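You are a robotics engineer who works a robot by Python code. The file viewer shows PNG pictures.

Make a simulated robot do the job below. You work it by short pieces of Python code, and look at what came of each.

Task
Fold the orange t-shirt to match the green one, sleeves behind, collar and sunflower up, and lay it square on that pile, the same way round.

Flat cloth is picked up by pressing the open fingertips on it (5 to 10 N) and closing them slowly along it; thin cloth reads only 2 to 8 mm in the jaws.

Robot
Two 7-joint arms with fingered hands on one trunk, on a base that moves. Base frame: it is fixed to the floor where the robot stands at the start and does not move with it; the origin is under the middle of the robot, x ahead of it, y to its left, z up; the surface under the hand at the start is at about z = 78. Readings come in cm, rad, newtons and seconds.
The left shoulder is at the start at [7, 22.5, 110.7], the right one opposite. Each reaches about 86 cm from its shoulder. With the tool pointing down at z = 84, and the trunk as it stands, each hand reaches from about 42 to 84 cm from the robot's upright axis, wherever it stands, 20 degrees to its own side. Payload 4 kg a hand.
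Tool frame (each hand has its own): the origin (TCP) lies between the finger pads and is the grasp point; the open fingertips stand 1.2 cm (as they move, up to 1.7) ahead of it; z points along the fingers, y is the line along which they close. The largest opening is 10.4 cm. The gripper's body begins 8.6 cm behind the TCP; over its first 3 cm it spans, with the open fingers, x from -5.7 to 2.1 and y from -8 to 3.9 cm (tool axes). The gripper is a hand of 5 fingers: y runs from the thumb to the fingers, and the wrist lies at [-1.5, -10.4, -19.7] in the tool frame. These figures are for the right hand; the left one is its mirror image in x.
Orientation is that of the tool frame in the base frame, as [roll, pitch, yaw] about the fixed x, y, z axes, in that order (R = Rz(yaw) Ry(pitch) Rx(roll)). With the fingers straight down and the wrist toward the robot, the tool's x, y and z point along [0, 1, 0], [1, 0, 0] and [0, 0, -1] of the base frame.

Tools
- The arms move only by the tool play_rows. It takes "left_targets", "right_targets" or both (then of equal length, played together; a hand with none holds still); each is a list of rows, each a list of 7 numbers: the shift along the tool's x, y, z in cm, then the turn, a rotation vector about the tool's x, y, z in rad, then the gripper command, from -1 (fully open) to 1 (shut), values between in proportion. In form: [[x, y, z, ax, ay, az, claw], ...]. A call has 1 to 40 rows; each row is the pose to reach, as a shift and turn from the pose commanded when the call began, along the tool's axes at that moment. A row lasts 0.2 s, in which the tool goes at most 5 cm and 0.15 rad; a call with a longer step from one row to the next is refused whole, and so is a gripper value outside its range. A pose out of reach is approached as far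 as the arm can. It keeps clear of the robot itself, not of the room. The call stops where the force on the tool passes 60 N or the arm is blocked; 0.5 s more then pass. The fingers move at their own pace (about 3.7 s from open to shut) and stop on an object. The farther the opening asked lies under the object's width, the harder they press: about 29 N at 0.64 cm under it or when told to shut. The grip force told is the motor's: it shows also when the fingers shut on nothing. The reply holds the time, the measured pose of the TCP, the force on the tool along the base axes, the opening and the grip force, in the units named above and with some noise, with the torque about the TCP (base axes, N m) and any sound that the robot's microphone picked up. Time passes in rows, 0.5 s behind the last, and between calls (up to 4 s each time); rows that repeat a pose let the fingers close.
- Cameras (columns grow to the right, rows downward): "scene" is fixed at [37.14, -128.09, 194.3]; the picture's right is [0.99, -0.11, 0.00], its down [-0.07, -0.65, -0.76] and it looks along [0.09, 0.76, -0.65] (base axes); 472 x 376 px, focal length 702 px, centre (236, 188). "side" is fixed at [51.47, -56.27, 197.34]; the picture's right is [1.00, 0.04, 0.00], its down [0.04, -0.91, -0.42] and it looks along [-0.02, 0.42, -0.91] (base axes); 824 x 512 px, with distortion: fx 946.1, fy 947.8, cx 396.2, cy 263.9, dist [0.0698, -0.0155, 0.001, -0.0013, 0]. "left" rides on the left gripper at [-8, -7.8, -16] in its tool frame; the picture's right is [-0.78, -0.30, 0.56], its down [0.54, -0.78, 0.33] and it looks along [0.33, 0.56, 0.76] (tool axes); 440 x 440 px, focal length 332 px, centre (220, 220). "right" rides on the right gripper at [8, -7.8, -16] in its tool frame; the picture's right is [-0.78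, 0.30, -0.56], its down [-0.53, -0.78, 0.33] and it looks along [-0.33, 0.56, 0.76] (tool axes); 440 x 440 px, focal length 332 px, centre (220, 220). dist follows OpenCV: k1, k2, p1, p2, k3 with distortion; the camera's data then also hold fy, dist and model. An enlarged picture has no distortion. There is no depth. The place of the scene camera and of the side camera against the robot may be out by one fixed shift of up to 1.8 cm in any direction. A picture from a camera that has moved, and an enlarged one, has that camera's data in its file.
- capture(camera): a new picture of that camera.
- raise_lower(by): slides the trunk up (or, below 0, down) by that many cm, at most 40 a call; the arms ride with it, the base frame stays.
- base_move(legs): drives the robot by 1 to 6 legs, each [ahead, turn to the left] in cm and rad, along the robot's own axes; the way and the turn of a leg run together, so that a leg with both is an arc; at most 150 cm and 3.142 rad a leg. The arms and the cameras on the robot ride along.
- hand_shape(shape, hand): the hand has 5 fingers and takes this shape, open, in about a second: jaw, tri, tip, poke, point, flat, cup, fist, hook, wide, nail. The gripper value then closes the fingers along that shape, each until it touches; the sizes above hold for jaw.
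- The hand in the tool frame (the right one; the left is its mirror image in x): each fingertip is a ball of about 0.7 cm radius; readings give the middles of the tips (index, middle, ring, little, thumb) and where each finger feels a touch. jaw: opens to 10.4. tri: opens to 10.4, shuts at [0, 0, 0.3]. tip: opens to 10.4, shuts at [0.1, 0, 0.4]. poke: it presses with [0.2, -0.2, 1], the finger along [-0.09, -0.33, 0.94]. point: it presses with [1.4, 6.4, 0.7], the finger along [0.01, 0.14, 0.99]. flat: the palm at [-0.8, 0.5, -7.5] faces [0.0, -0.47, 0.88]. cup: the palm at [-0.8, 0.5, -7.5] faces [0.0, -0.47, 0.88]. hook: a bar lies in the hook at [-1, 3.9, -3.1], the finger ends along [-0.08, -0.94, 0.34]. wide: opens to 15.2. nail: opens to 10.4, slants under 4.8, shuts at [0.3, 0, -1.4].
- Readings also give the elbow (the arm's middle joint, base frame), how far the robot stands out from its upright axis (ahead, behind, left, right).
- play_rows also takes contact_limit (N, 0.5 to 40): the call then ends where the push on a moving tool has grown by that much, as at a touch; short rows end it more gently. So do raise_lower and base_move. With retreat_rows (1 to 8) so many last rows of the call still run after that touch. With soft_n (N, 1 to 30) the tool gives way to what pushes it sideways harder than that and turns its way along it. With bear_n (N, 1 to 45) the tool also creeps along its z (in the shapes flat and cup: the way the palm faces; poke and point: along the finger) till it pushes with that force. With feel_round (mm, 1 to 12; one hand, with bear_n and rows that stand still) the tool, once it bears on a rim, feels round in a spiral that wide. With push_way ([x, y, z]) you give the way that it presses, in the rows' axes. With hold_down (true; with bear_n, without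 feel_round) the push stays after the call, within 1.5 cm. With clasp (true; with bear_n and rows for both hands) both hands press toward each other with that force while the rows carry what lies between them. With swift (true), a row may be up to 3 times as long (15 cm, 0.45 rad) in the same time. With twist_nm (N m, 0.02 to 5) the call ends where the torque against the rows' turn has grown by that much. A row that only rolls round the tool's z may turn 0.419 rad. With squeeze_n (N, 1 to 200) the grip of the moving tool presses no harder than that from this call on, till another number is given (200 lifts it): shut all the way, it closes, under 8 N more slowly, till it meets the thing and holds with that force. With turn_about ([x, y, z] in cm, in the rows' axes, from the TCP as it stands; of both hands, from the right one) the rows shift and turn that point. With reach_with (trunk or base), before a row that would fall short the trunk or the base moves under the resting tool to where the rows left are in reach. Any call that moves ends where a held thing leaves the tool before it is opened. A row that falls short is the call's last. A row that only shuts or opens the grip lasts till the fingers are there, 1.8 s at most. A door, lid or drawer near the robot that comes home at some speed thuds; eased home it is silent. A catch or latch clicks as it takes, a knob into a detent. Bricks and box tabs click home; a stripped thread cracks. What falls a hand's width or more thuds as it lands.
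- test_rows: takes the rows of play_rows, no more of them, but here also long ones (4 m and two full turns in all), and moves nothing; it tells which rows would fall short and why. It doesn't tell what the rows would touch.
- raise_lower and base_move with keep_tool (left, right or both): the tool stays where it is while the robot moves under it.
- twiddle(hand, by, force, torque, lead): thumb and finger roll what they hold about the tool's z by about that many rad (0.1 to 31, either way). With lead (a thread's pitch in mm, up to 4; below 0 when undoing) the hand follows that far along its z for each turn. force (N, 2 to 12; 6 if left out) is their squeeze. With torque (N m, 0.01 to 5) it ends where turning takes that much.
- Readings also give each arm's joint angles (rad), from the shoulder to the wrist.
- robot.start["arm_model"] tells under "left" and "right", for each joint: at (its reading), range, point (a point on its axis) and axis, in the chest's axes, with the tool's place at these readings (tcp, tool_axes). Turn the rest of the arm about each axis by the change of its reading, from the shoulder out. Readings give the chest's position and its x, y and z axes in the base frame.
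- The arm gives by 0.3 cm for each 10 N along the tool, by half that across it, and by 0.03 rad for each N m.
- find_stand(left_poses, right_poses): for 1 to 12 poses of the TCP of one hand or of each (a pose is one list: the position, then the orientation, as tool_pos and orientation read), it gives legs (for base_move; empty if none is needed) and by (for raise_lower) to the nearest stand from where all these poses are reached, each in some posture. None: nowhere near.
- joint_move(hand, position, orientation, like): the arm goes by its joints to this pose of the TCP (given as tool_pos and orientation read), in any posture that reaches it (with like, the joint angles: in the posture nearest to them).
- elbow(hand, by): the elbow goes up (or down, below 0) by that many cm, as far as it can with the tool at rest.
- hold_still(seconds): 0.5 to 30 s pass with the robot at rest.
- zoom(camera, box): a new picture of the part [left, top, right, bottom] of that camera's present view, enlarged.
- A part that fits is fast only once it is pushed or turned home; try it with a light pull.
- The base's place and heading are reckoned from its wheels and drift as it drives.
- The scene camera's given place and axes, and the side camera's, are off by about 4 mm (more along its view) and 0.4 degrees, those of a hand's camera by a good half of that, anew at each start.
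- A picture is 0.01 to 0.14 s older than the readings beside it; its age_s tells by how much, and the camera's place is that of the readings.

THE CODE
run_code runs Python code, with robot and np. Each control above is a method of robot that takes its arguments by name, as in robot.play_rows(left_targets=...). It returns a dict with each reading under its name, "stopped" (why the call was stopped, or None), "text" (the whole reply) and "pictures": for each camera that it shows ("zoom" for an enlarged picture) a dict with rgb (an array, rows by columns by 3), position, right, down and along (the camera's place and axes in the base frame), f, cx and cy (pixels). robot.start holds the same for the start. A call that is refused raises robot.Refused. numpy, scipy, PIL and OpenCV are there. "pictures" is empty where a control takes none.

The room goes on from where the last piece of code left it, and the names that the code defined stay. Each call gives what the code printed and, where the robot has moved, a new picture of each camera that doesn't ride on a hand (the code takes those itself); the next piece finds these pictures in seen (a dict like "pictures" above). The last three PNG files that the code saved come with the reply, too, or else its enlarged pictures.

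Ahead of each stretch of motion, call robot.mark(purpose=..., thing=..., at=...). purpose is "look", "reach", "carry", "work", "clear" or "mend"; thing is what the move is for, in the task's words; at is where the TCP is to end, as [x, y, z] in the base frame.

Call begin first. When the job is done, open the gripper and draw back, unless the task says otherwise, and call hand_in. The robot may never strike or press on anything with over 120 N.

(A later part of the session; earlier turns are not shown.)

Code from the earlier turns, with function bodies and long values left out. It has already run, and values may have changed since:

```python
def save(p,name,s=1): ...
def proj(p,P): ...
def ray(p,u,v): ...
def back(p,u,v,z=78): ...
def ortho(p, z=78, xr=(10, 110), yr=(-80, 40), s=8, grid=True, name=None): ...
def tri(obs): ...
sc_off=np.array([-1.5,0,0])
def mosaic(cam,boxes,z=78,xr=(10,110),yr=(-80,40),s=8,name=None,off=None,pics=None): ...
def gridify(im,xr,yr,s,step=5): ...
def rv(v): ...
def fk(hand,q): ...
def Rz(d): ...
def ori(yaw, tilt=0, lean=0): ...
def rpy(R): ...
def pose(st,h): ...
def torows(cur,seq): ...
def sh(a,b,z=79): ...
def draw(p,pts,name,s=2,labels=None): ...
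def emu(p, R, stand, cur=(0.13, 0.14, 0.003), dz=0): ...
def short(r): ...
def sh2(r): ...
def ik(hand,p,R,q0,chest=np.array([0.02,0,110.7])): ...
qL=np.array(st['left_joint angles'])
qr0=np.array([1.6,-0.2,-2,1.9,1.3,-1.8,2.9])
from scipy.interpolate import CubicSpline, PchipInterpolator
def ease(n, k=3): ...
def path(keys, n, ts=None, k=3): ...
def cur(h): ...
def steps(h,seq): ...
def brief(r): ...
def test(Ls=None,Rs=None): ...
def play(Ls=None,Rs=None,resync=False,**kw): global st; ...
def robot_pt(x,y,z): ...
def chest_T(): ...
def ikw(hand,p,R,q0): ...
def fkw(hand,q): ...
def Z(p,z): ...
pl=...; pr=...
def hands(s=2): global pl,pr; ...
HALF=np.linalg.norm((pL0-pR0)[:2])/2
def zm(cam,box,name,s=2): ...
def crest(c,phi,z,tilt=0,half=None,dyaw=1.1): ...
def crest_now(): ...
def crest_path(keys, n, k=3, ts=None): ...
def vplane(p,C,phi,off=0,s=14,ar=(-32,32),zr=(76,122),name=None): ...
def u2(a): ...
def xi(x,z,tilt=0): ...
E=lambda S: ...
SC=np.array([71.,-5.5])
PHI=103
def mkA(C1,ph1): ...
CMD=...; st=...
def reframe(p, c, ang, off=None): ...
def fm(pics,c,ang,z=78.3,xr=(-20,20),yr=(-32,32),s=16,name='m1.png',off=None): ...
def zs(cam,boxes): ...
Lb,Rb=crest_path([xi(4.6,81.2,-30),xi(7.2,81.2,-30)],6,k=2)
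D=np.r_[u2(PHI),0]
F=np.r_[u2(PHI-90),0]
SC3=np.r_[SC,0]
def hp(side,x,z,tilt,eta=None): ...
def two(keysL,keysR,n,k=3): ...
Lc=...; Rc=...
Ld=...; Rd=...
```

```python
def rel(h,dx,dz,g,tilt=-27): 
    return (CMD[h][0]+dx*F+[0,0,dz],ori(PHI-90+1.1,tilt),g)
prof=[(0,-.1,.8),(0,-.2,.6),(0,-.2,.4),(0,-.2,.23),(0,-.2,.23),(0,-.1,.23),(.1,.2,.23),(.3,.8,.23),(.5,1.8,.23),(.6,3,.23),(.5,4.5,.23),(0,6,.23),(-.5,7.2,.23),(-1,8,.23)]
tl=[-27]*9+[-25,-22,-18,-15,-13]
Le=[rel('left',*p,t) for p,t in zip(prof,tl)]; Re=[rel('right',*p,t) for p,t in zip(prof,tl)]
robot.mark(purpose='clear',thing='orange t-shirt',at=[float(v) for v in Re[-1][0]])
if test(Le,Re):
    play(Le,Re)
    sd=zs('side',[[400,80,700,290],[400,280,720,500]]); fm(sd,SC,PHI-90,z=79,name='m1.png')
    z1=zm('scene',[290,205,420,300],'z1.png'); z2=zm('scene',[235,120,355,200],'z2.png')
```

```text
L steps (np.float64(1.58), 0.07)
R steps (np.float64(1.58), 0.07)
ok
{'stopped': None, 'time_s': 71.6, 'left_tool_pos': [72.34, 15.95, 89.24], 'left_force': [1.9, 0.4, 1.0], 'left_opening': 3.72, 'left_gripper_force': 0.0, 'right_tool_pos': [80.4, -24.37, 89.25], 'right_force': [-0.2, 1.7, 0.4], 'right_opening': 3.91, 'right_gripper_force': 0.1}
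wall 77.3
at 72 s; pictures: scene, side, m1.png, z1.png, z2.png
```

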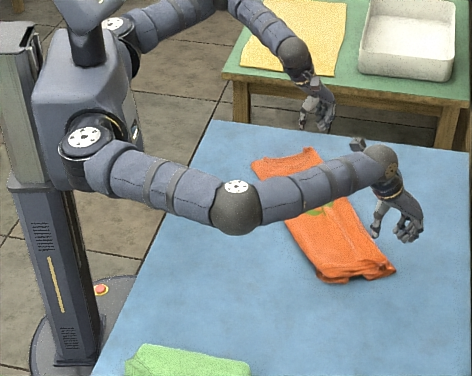

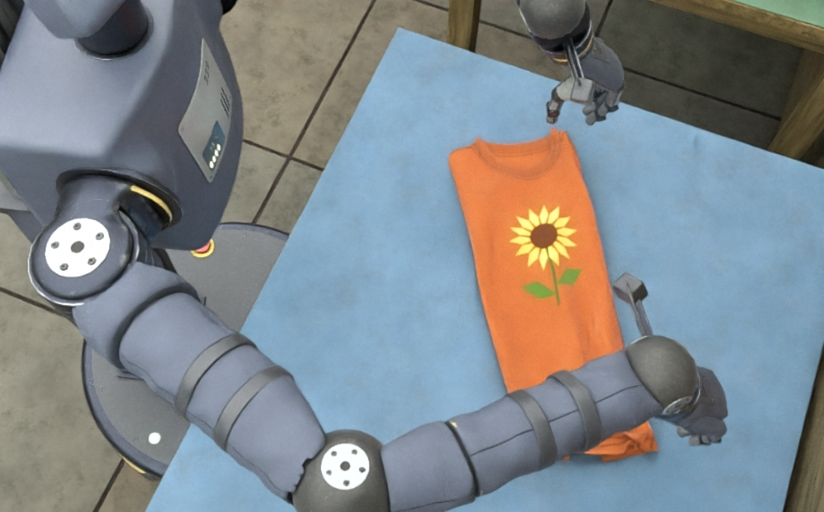

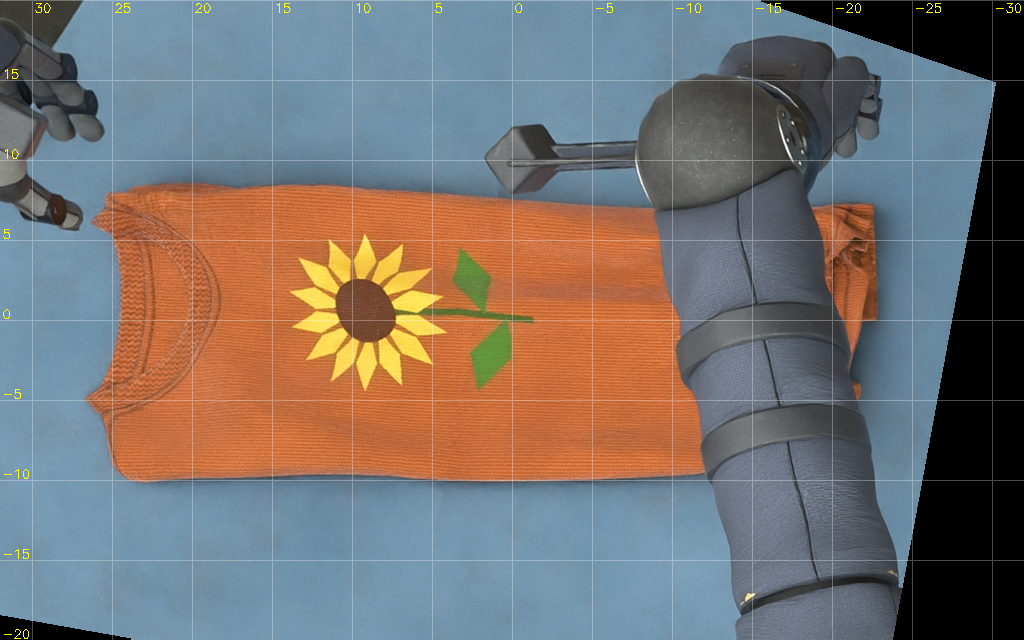

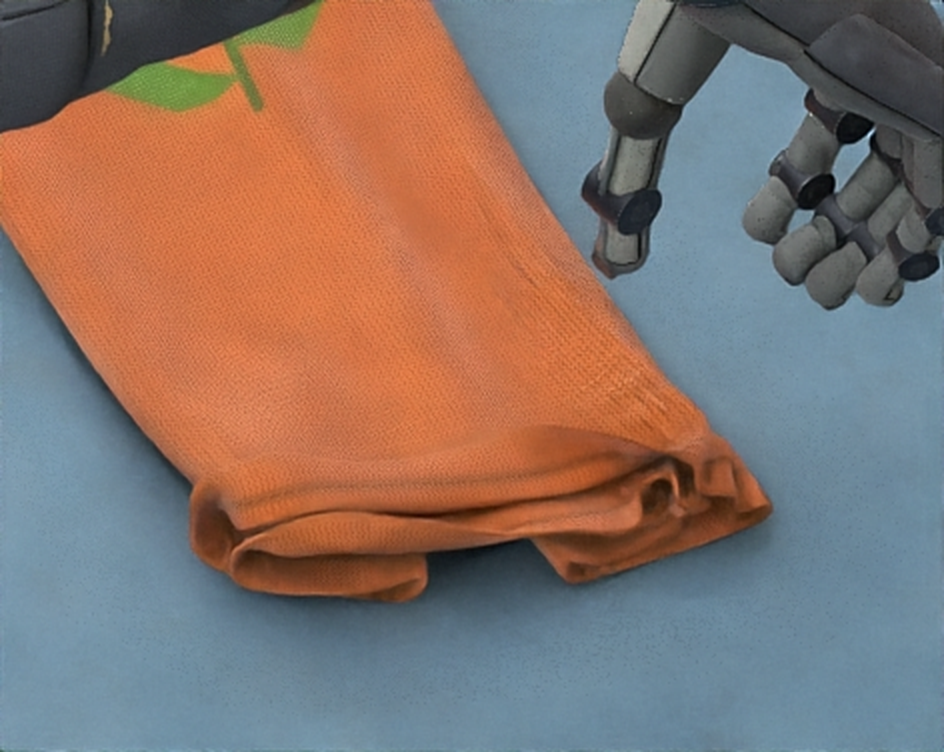

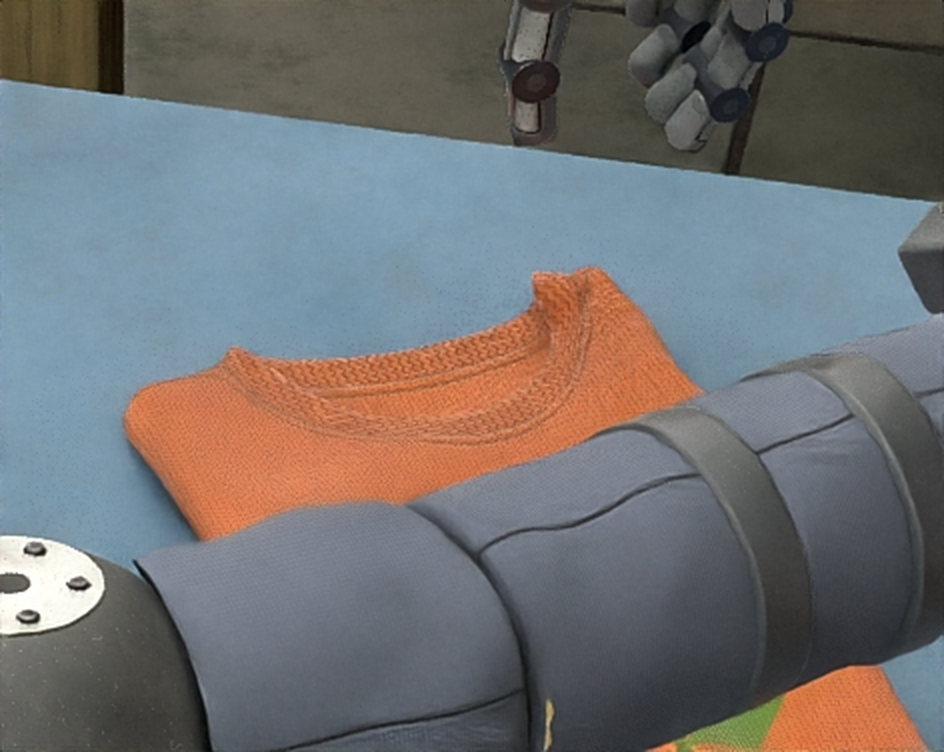

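```python
def SP(x,e,z): return SC3+e*D+x*F+[0,0,z]
YAW2=PHI-180-1
def pinch2(z,lean,spl,xn=-8.0,xf=5.9,eta=1.0,g=0.42):
    return (SP(xf,eta-0.1,z),ori(YAW2-spl,0,lean),g),(SP(xn,eta+0.1,z),ori(YAW2+spl,0,-lean),g)
for lean,spl in [(13,8),(10,12),(10,8),(8,8),(13,4),(15,0),(16,8)]:
    l1,r1=pinch2(86,lean,spl); l2,r2=pinch2(79.5,lean,spl); l3,r3=pinch2(95,lean,spl)
    n=20
    Ls=path([cur('left'),l1],n)+[l2,l3]; Rs=path([cur('right'),(SP(-4,-12,90),ori(-25,-4,-lean/2),.3),r1],n)+[r2,r3]
    camL=l2[0]+l2[1]@[-8.5,-8.7,-17.3]; camR=r2[0]+r2[1]@[8.5,-8.7,-17.3]
    r=robot.test_rows(left_targets=torows(CMD['left'],Ls),right_targets=torows(CMD['right'],Rs))
    print(lean,spl,round((camL-camR)@F,1),short(r))
    print('   ',ikw('right',r2[0],r2[1],qr0)[0].round(2),ikw('left',l2[0],l2[1],qL)[0].round(2))
```

```text
13 8 7.6 ok
    [ 1.52  0.24 -1.92  1.89  1.02 -1.81  2.91] [ 1.21  0.12 -1.16  0.75  1.7  -1.28 -0.87]
10 12 7.0 ok
    [ 1.55  0.24 -1.94  1.89  1.05 -1.77  2.82] [ 1.22  0.12 -1.17  0.77  1.7  -1.28 -0.93]
10 8 5.7 ok
    [ 1.57  0.21 -1.95  1.86  1.11 -1.77  2.89] [ 1.2   0.15 -1.17  0.84  1.67 -1.24 -0.84]
8 8 4.4 ok
    [ 1.59  0.2  -1.98  1.83  1.16 -1.75  2.86] [ 1.19  0.17 -1.18  0.9   1.64 -1.21 -0.82]
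13 4 6.4 ok
    [ 1.54  0.21 -1.94  1.86  1.09 -1.81  2.97] [ 1.19  0.15 -1.16  0.83  1.67 -1.24 -0.77]
15 0 6.4 ok
    [ 1.44  0.23 -1.84  1.85  1.01 -1.92  3.  ] [ 1.18  0.16 -1.14  0.85  1.66 -1.22 -0.69]
16 8 9.6 ok
    [ 1.46  0.27 -1.87  1.92  0.93 -1.86  2.92] [ 1.23  0.07 -1.14  0.65  1.73 -1.33 -0.91]
at 72 s; pictures: scene, side
```

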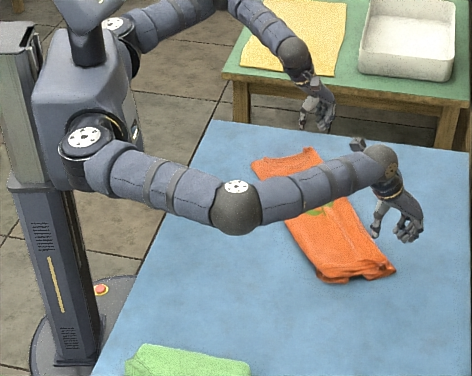

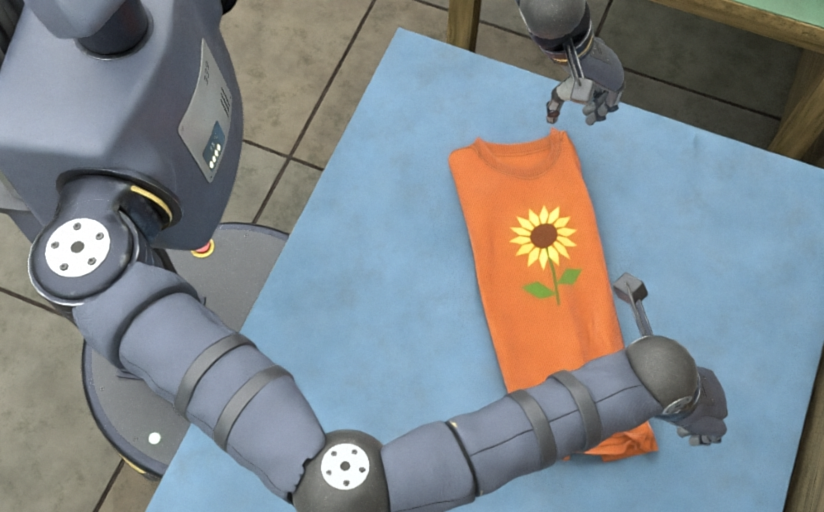

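```python
hands()
z1=zm('right',[0,220,220,440],'z1.png'); z2=zm('left',[220,220,440,440],'z2.png'); z3=zm('side',[560,380,700,480],'z3.png',1.2)
```

```text
at 72 s; pictures: z1.png, z2.png, z3.png
```

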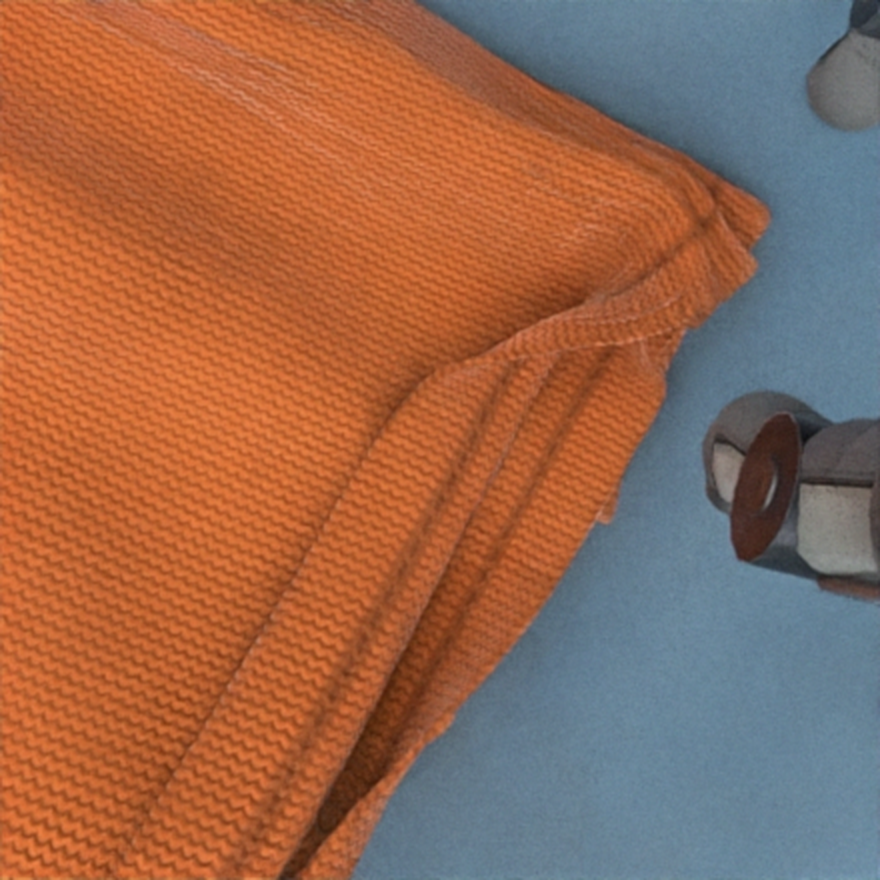

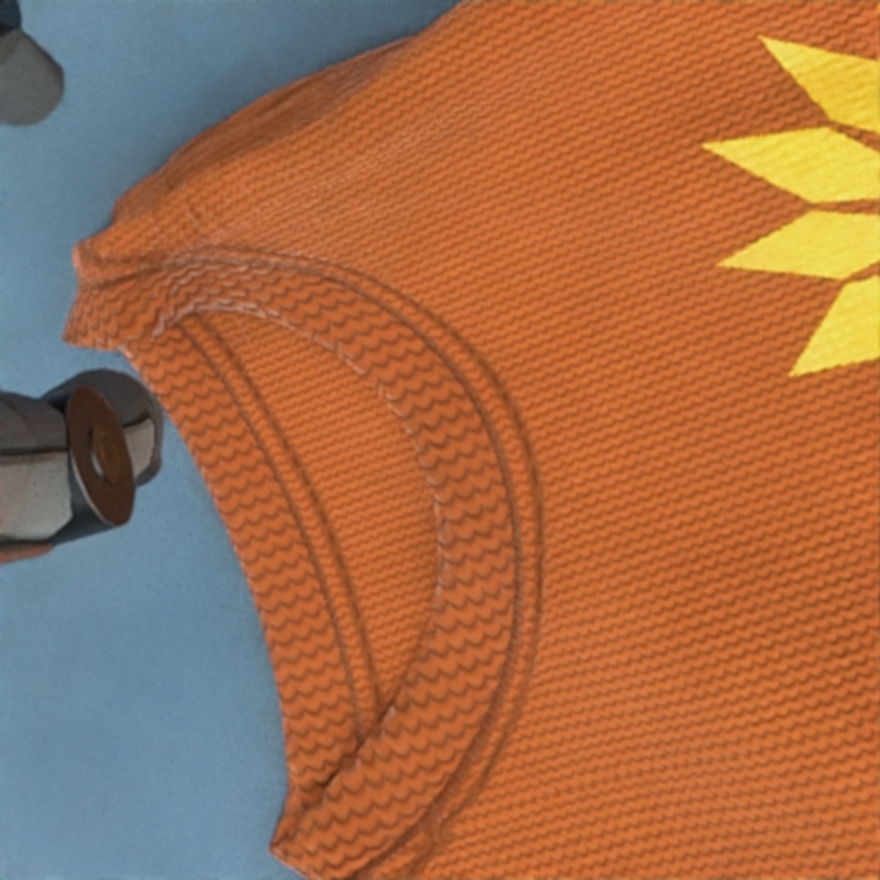

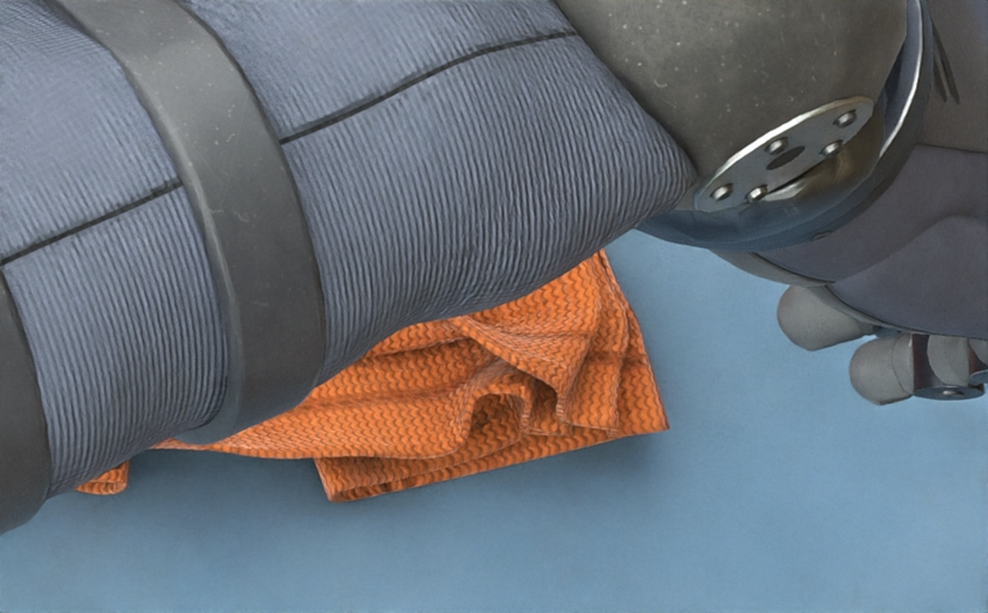

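```python
LEAN,SPL=13,8
l1,r1=pinch2(85,LEAN,SPL)
n=22
Ls=path([cur('left'),(SP(6.5,9,89.5),ori(-45,-4,LEAN*.6),.35),l1],n); Rs=path([cur('right'),(SP(-4.5,-10,89.5),ori(-25,-4,-LEAN*.6),.35),r1],n)
print('cam gap',[round(np.linalg.norm((a[0]+a[1]@[-8.5,-8.7,-17.3])-(b[0]+b[1]@[8.5,-8.7,-17.3])),1) for a,b in zip(Ls,Rs)])
robot.mark(purpose='reach',thing='orange t-shirt',at=[float(v) for v in pinch2(79.5,LEAN,SPL)[1][0]])
if test(Ls,Rs):
    play(Ls,Rs); print(st['left_fingertips'],st['right_fingertips'],st['right_joint angles'])
    hands()
    sd=zs('side',[[400,80,700,290],[400,280,720,500]]); fm(sd,SC,PHI-90,z=79,name='m1.png')
```

```text
cam gap [np.float64(23.8), np.float64(23.0), np.float64(21.9), np.float64(20.6), np.float64(19.3), np.float64(18.1), np.float64(16.9), np.float64(15.9), np.float64(14.9), np.float64(14.0), np.float64(13.2), np.float64(12.1), np.float64(11.1), np.float64(10.1), np.float64(9.2), np.float64(8.4), np.float64(7.8), np.float64(7.4), np.float64(7.3), np.float64(7.4), np.float64(7.5), np.float64(7.6)]
L steps (np.float64(1.27), 0.094)
R steps (np.float64(1.62), 0.084)
ok
{'stopped': None, 'time_s': 76.5, 'left_tool_pos': [76.44, -3.31, 85.0], 'left_force': [0.9, 0.6, 0.4], 'left_opening': 2.93, 'left_gripper_force': 0.1, 'right_tool_pos': [62.87, -6.19, 85.05], 'right_force': [-0.1, 0.6, 0.8], 'right_opening': 3.04, 'right_gripper_force': 0.0}
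wall 4.2
[[-0.55, 2.15, 0.36], [1.06, 2.25, 0.36], [2.79, 2.26, 0.03], [4.33, 2.54, -1.19], [0.0, -2.28, 0.35]] [[0.61, 2.15, 0.36], [-1.11, 2.42, 0.44], [-2.68, 2.34, 0.04], [-4.25, 2.51, -1.17], [-0.04, -2.23, 0.31]] [1.613, 0.262, -1.829, 1.944, 1.129, -1.883, 2.876]
at 76 s; pictures: scene, side, l.png, r.png, m1.png
```

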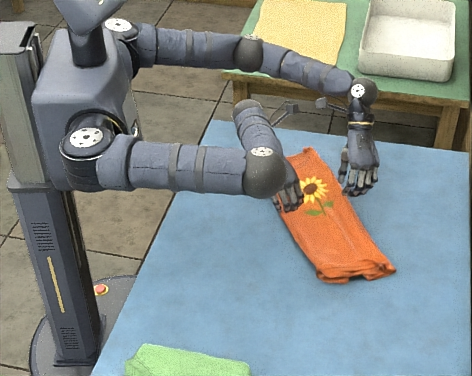

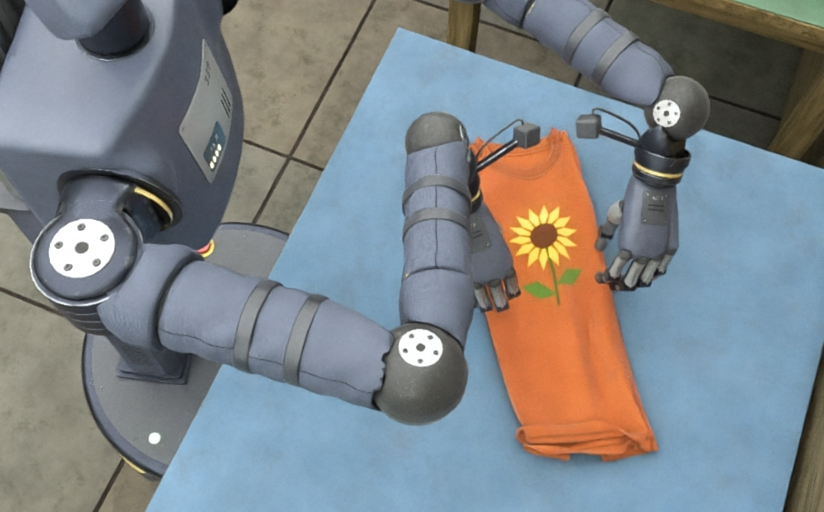

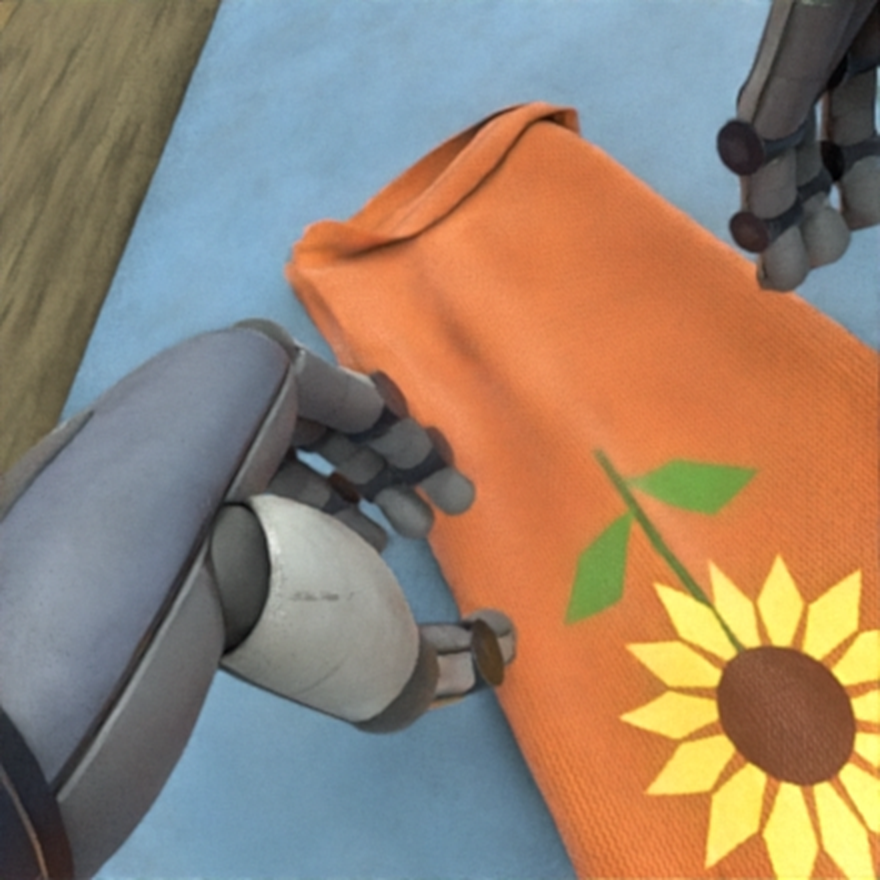

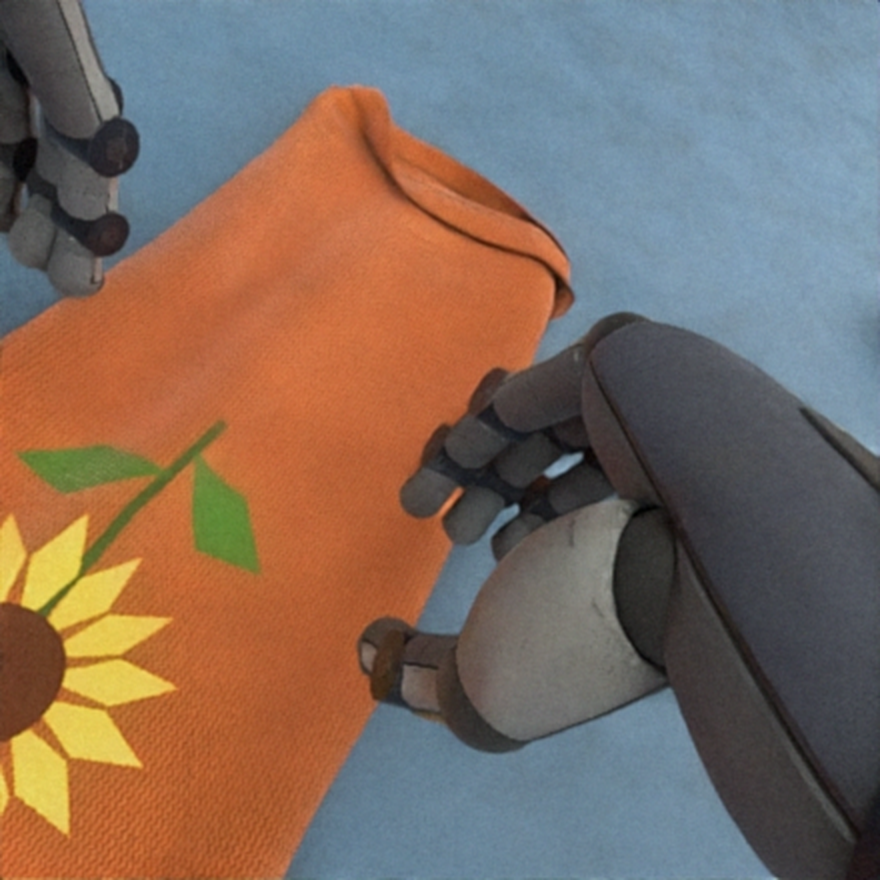

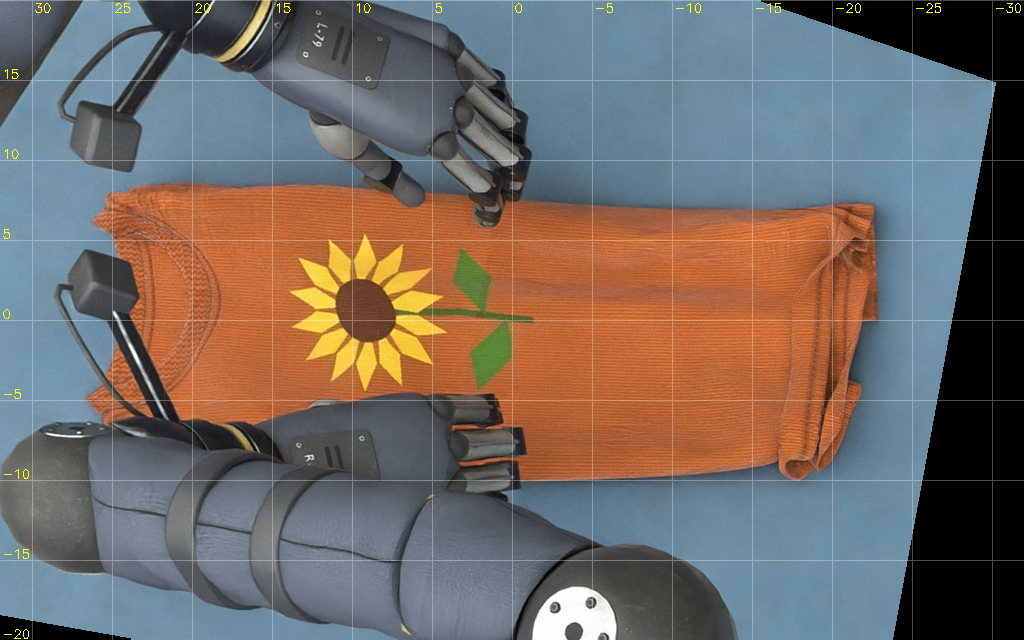

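```python
def toS(P): P=np.asarray(P)-SC3; return np.round([P@F,P@D,P[2]],2)
for nm,a,b in [('stem end',(598,451),(222,424)),('leaf tip near',(757,470),(259,573)),('leaf tip far',(567,623),(19,455)),('petal',(709,560),(138,558))]:
    X,res=tri([(pl,a[0]/2,a[1]/2),(pr,b[0]/2,b[1]/2)]); print(nm,toS(X),res)
fm([pl],SC,PHI-90,z=79.3,name='m1.png'); fm([pr],SC,PHI-90,z=79.3,name='m2.png')
```

```text
stem end [-4.000e-02 -1.260e+00  8.098e+01] [0.15 0.15]
leaf tip near [-3.94  2.05 79.77] [0.22 0.22]
leaf tip far [ 4.13  3.13 80.77] [0.18 0.18]
petal [-0.65  3.91 80.76] [0.21 0.21]
at 76 s; pictures: m1.png, m2.png
```

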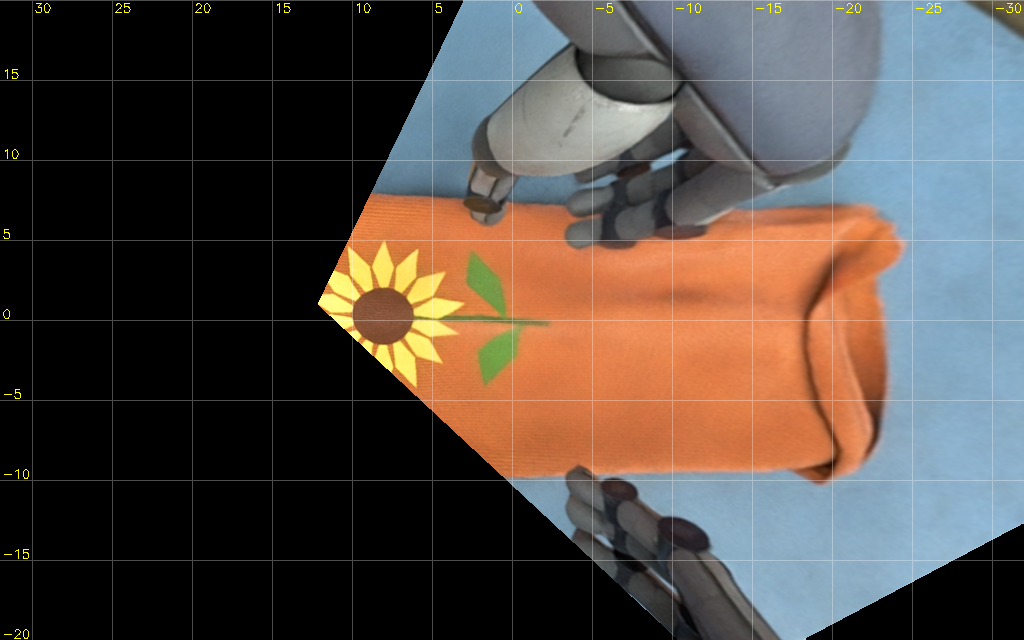

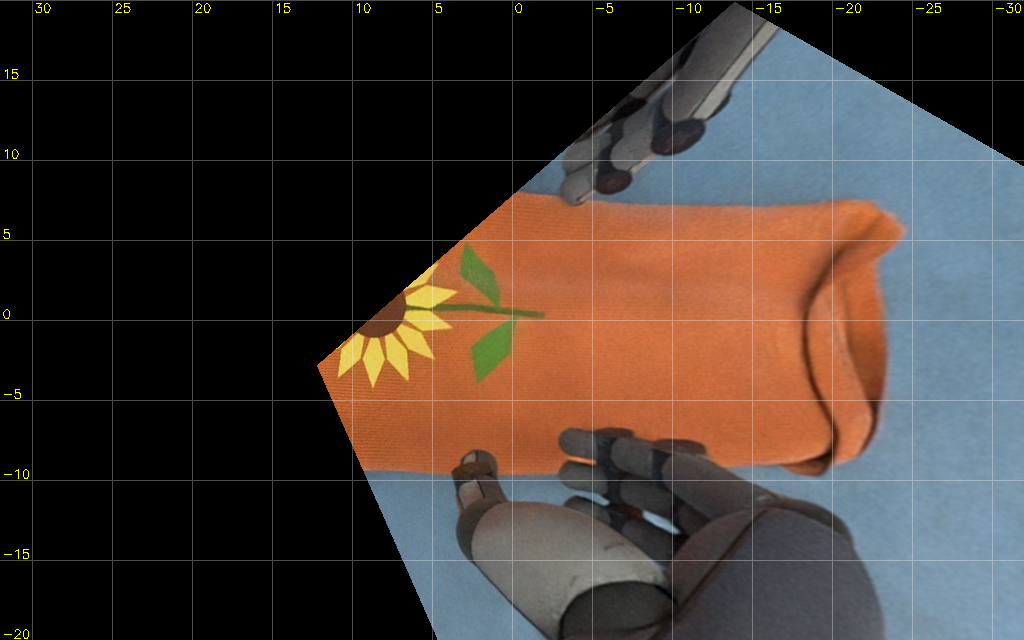

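```python
l2,r2=pinch2(80.8,LEAN,SPL,xn=-7.9,xf=5.8,eta=0.5)
Ls=path([cur('left'),l2],7,k=2); Rs=path([cur('right'),r2],7,k=2)
if test(Ls,Rs):
    play(Ls,Rs)
    play([cur('left')]*9,[cur('right')]*9,bear_n=8,resync=True); print(toS(st['left_tool_pos']),toS(st['right_tool_pos']),st['left_fingertips'],st['right_fingertips'])
    hands()
```

```text
L steps (np.float64(0.85), 0.0)
R steps (np.float64(0.85), 0.0)
ok
{'stopped': None, 'time_s': 78.2, 'left_tool_pos': [76.52, -3.78, 80.77], 'left_force': [0.5, -0.7, 1.5], 'left_opening': 2.93, 'left_gripper_force': 0.2, 'right_tool_pos': [63.12, -6.64, 80.77], 'right_force': [0.1, 1.1, 0.1], 'right_opening': 3.04, 'right_gripper_force': 0.1}
wall 15.8
{'stopped': None, 'time_s': 80.5, 'left_tool_pos': [76.21, -3.86, 79.71], 'left_force': [1.4, -1.4, 4.8], 'left_opening': 2.93, 'left_gripper_force': 0.1, 'right_tool_pos': [63.39, -6.6, 79.67], 'right_force': [-0.4, -1.3, 6.1], 'right_opening': 3.0, 'right_gripper_force': 0.1}
wall 39.6
[ 5.45  0.43 79.71] [-7.66  0.64 79.67] [[-0.55, 2.15, 0.36], [1.14, 2.19, 0.39], [2.79, 2.26, 0.03], [4.33, 2.54, -1.19], [0.0, -2.28, 0.35]] [[0.61, 2.15, 0.36], [-1.1, 2.25, 0.41], [-2.68, 2.34, 0.04], [-4.25, 2.51, -1.17], [-0.04, -2.23, 0.31]]
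at 81 s; pictures: scene, side, l.png, r.png
```

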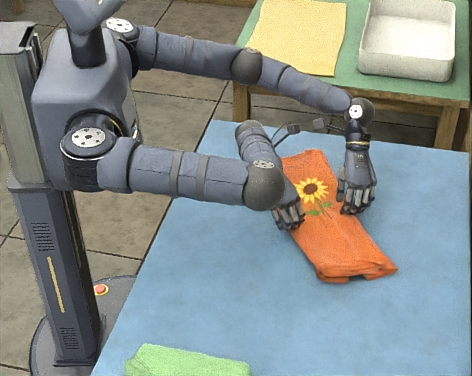

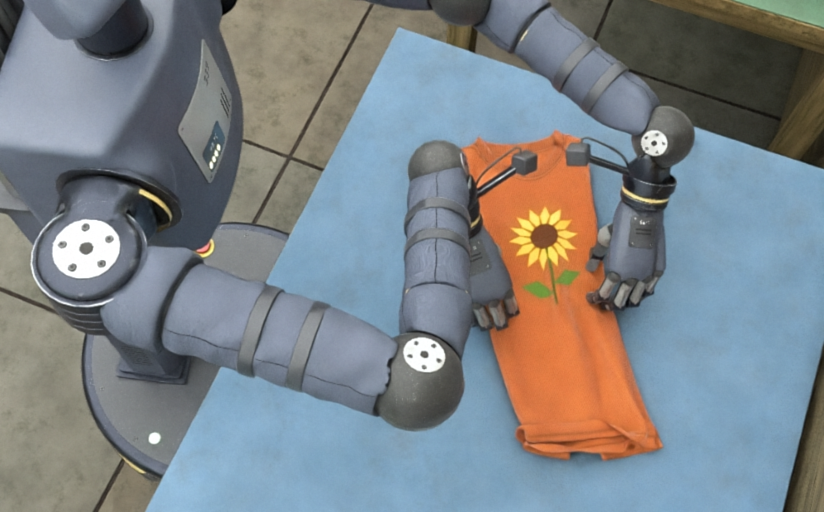

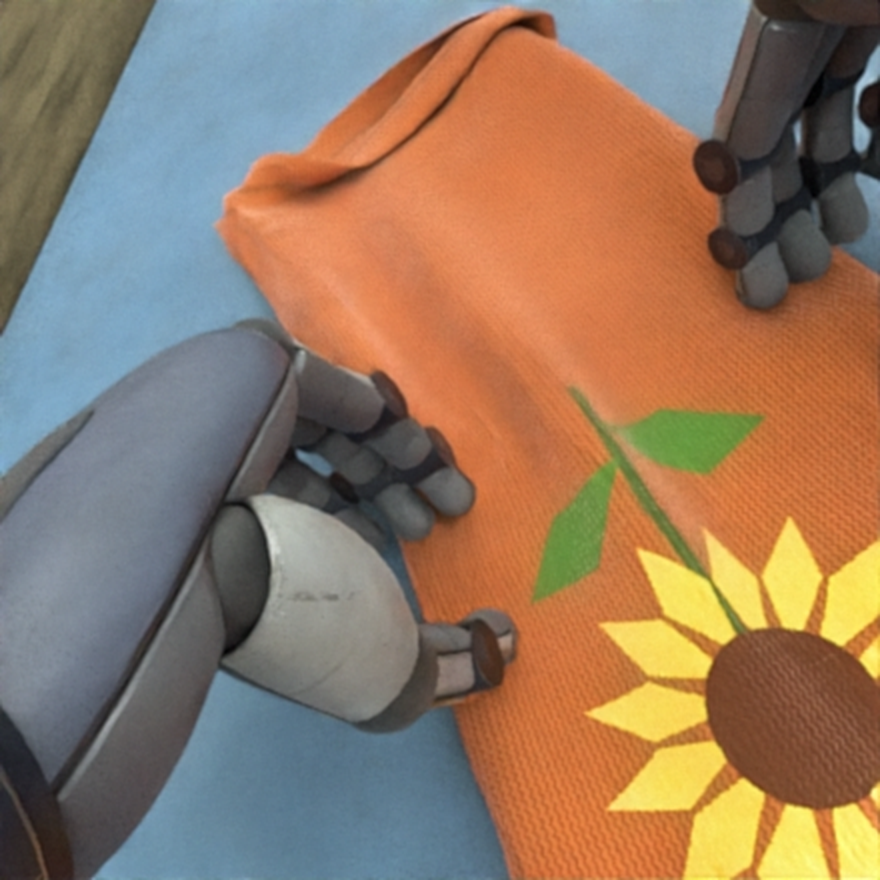

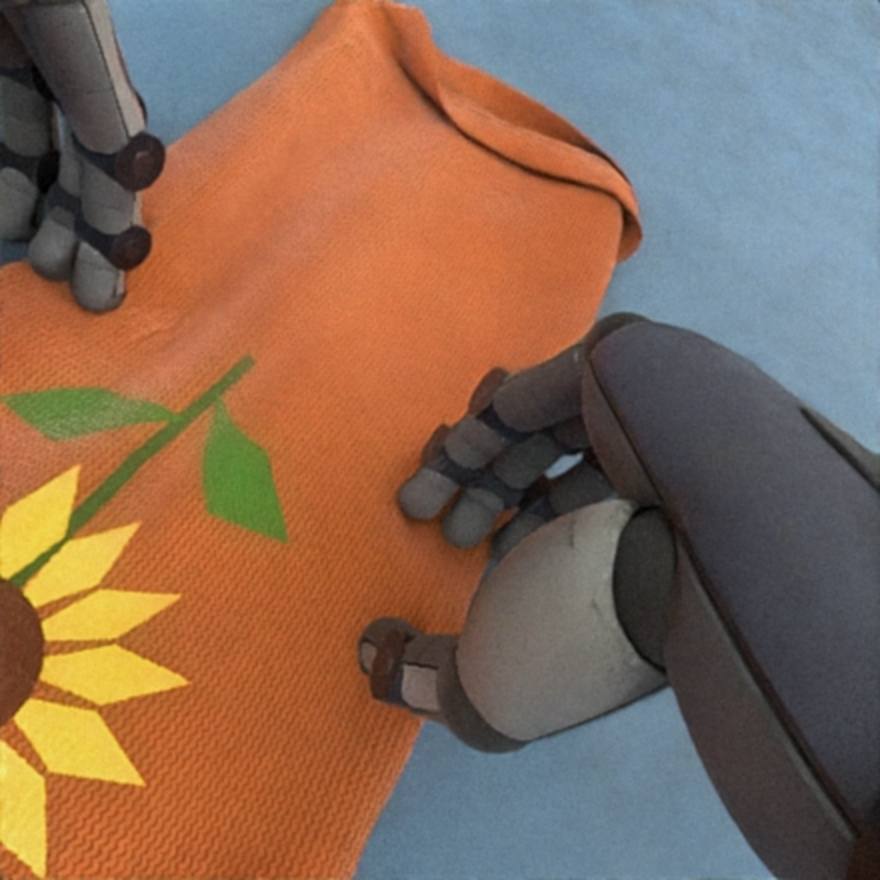

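```python
gs=[0.42]*4+list(np.linspace(0.42,1,9)[1:])+[1]*2
play([(CMD['left'][0],CMD['left'][1],g) for g in gs],[(CMD['right'][0],CMD['right'][1],g) for g in gs],bear_n=8,resync=True)
print(toS(st['left_tool_pos']),toS(st['right_tool_pos']),st['left_fingertips'],st['right_fingertips'])
hands()
sd=zs('side',[[400,80,700,290],[400,280,720,500]]); fm(sd,SC,PHI-90,z=79,name='m1.png')
```

```text
{'stopped': None, 'time_s': 87.3, 'left_tool_pos': [76.02, -3.94, 79.57], 'left_force': [-0.1, -0.6, 9.1], 'left_opening': 0.46, 'left_gripper_force': 28.7, 'right_tool_pos': [63.42, -6.56, 79.36], 'right_force': [0.2, -1.0, 6.4], 'right_opening': 0.34, 'right_gripper_force': 28.5}
wall 156.7
[ 5.24  0.39 79.57] [-7.62  0.67 79.36] [[-0.52, 1.05, 0.36], [1.15, 0.82, 0.29], [2.79, 0.52, -0.02], [4.26, 0.75, -1.22], [0.11, -0.15, -0.11]] [[0.91, 0.71, 0.26], [-0.99, 0.45, 0.08], [-2.73, 0.37, -0.12], [-4.28, 0.58, -1.24], [0.08, 0.55, -0.36]]
at 88 s; pictures: scene, side, l.png, r.png, m1.png
```

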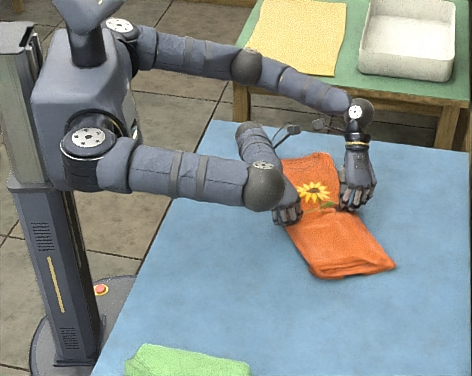

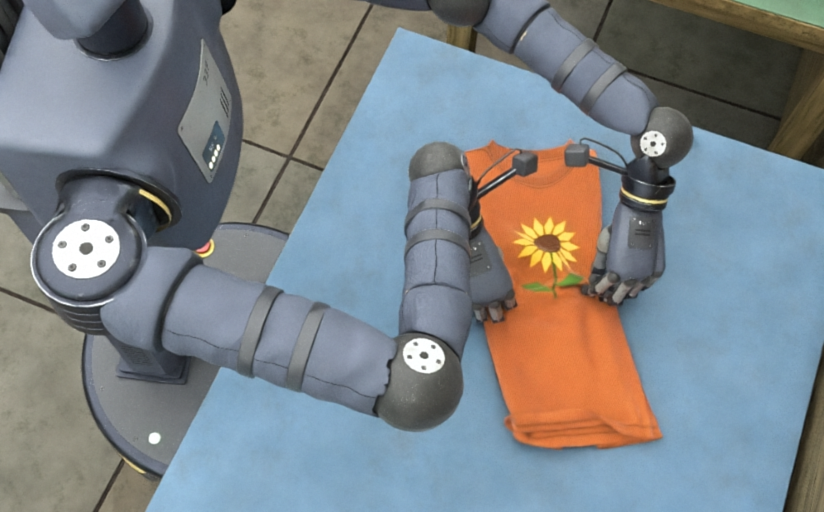

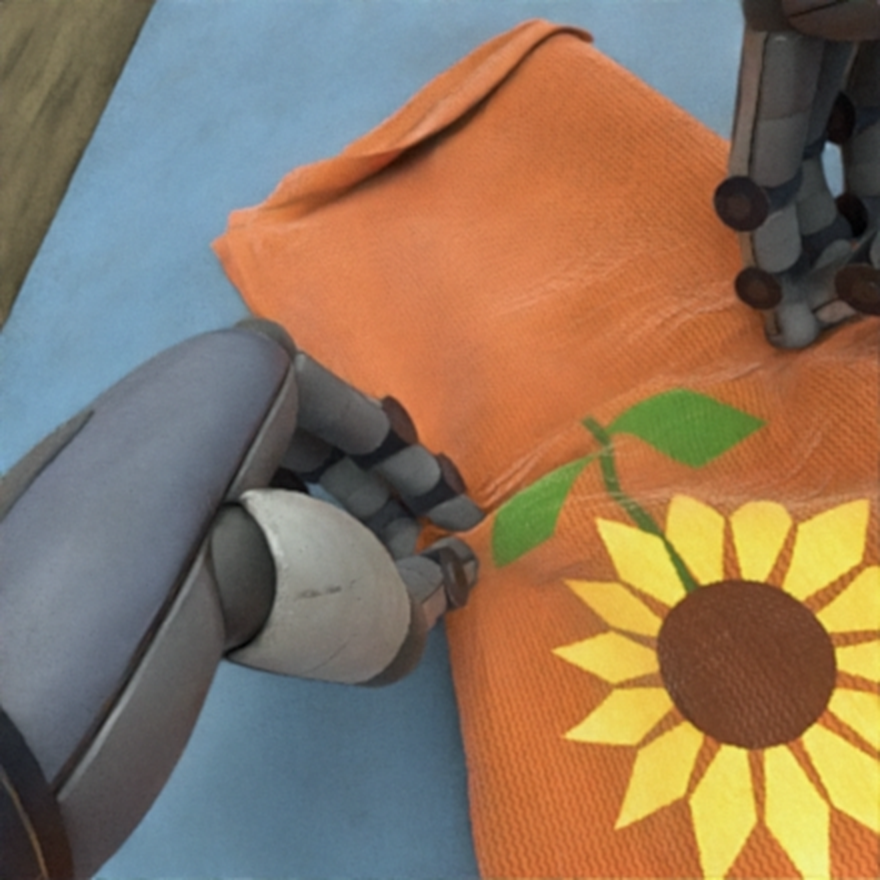

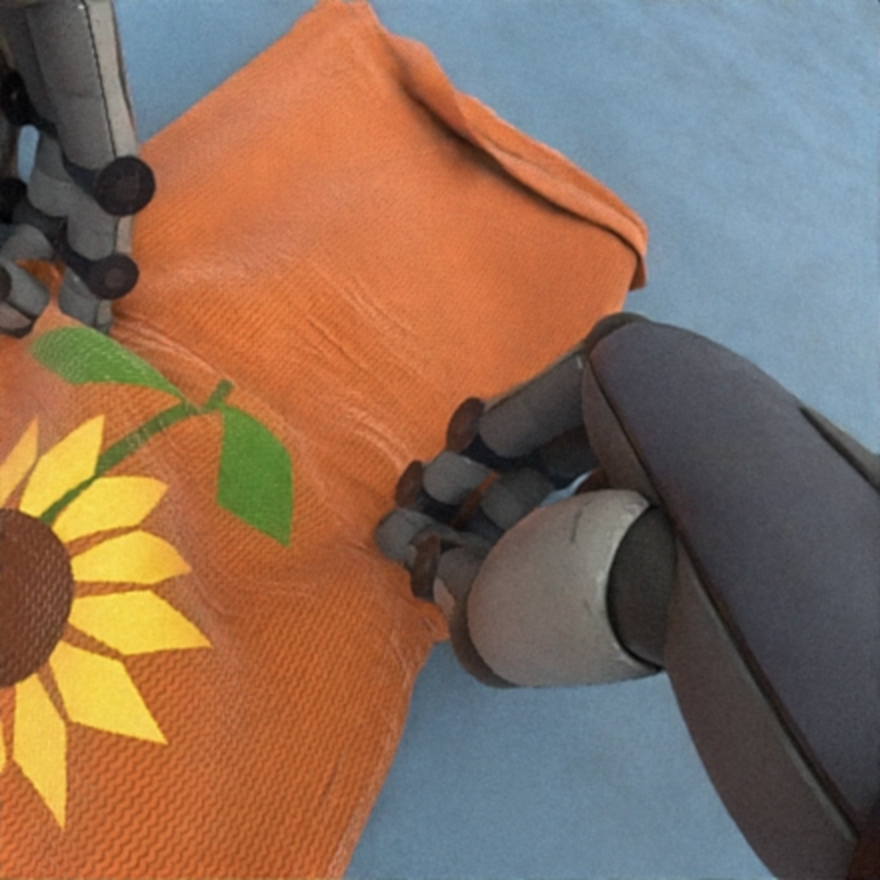

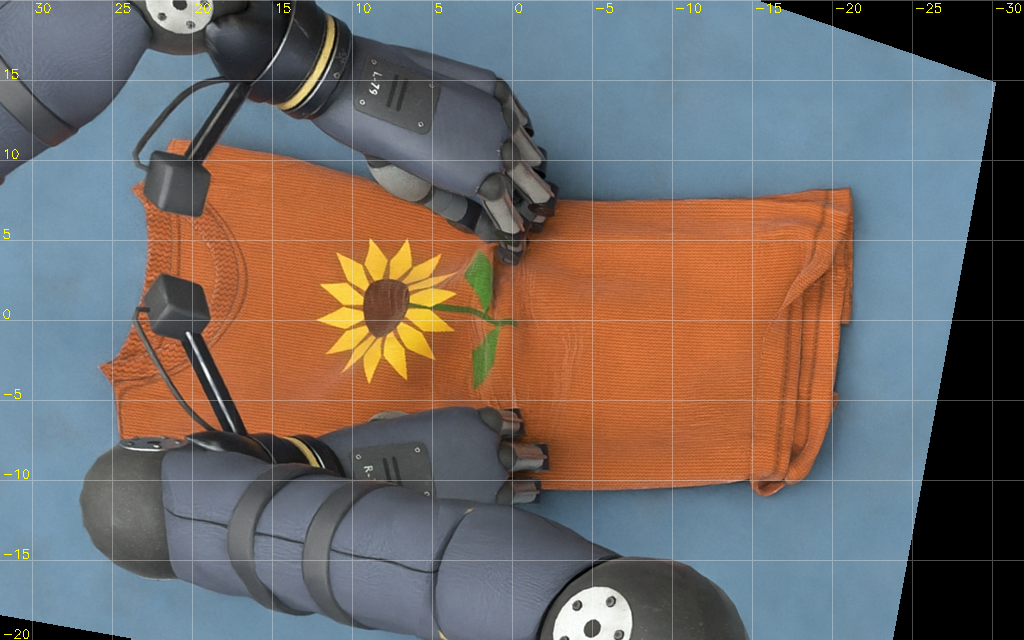

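```python
l3,r3=pinch2(93,LEAN,SPL,xn=-7.9,xf=5.6,eta=0.5,g=1)
Ls=path([cur('left'),l3],12); Rs=path([cur('right'),r3],12)
robot.mark(purpose='carry',thing='orange t-shirt',at=[float(v) for v in r3[0]])
if test(Ls,Rs):
    play(Ls,Rs); print(toS(st['left_tool_pos']),toS(st['right_tool_pos']))
    CMD={h:pose(st,h) for h in ('left','right')}
    hands(); z1=zm('scene',[250,120,410,280],'z1.png')
```

```text
L steps (np.float64(1.49), 0.001)
R steps (np.float64(1.52), 0.0)
ok
{'stopped': 'stopped in row 2 (right hand): the held thing left the tool; the commanded pose is now the measured one', 'time_s': 89.2, 'left_tool_pos': [76.19, -3.86, 79.74], 'left_force': [1.4, -0.8, 2.5], 'left_opening': 0.23, 'left_gripper_force': 29.0, 'right_tool_pos': [63.47, -6.55, 79.53], 'right_force': [0.6, 0.5, 2.0], 'right_opening': 0.11, 'right_gripper_force': 28.9}
wall 26.4
[ 5.43  0.43 79.74] [-7.57  0.67 79.53]
at 89 s; pictures: scene, side, l.png, r.png, z1.png
```

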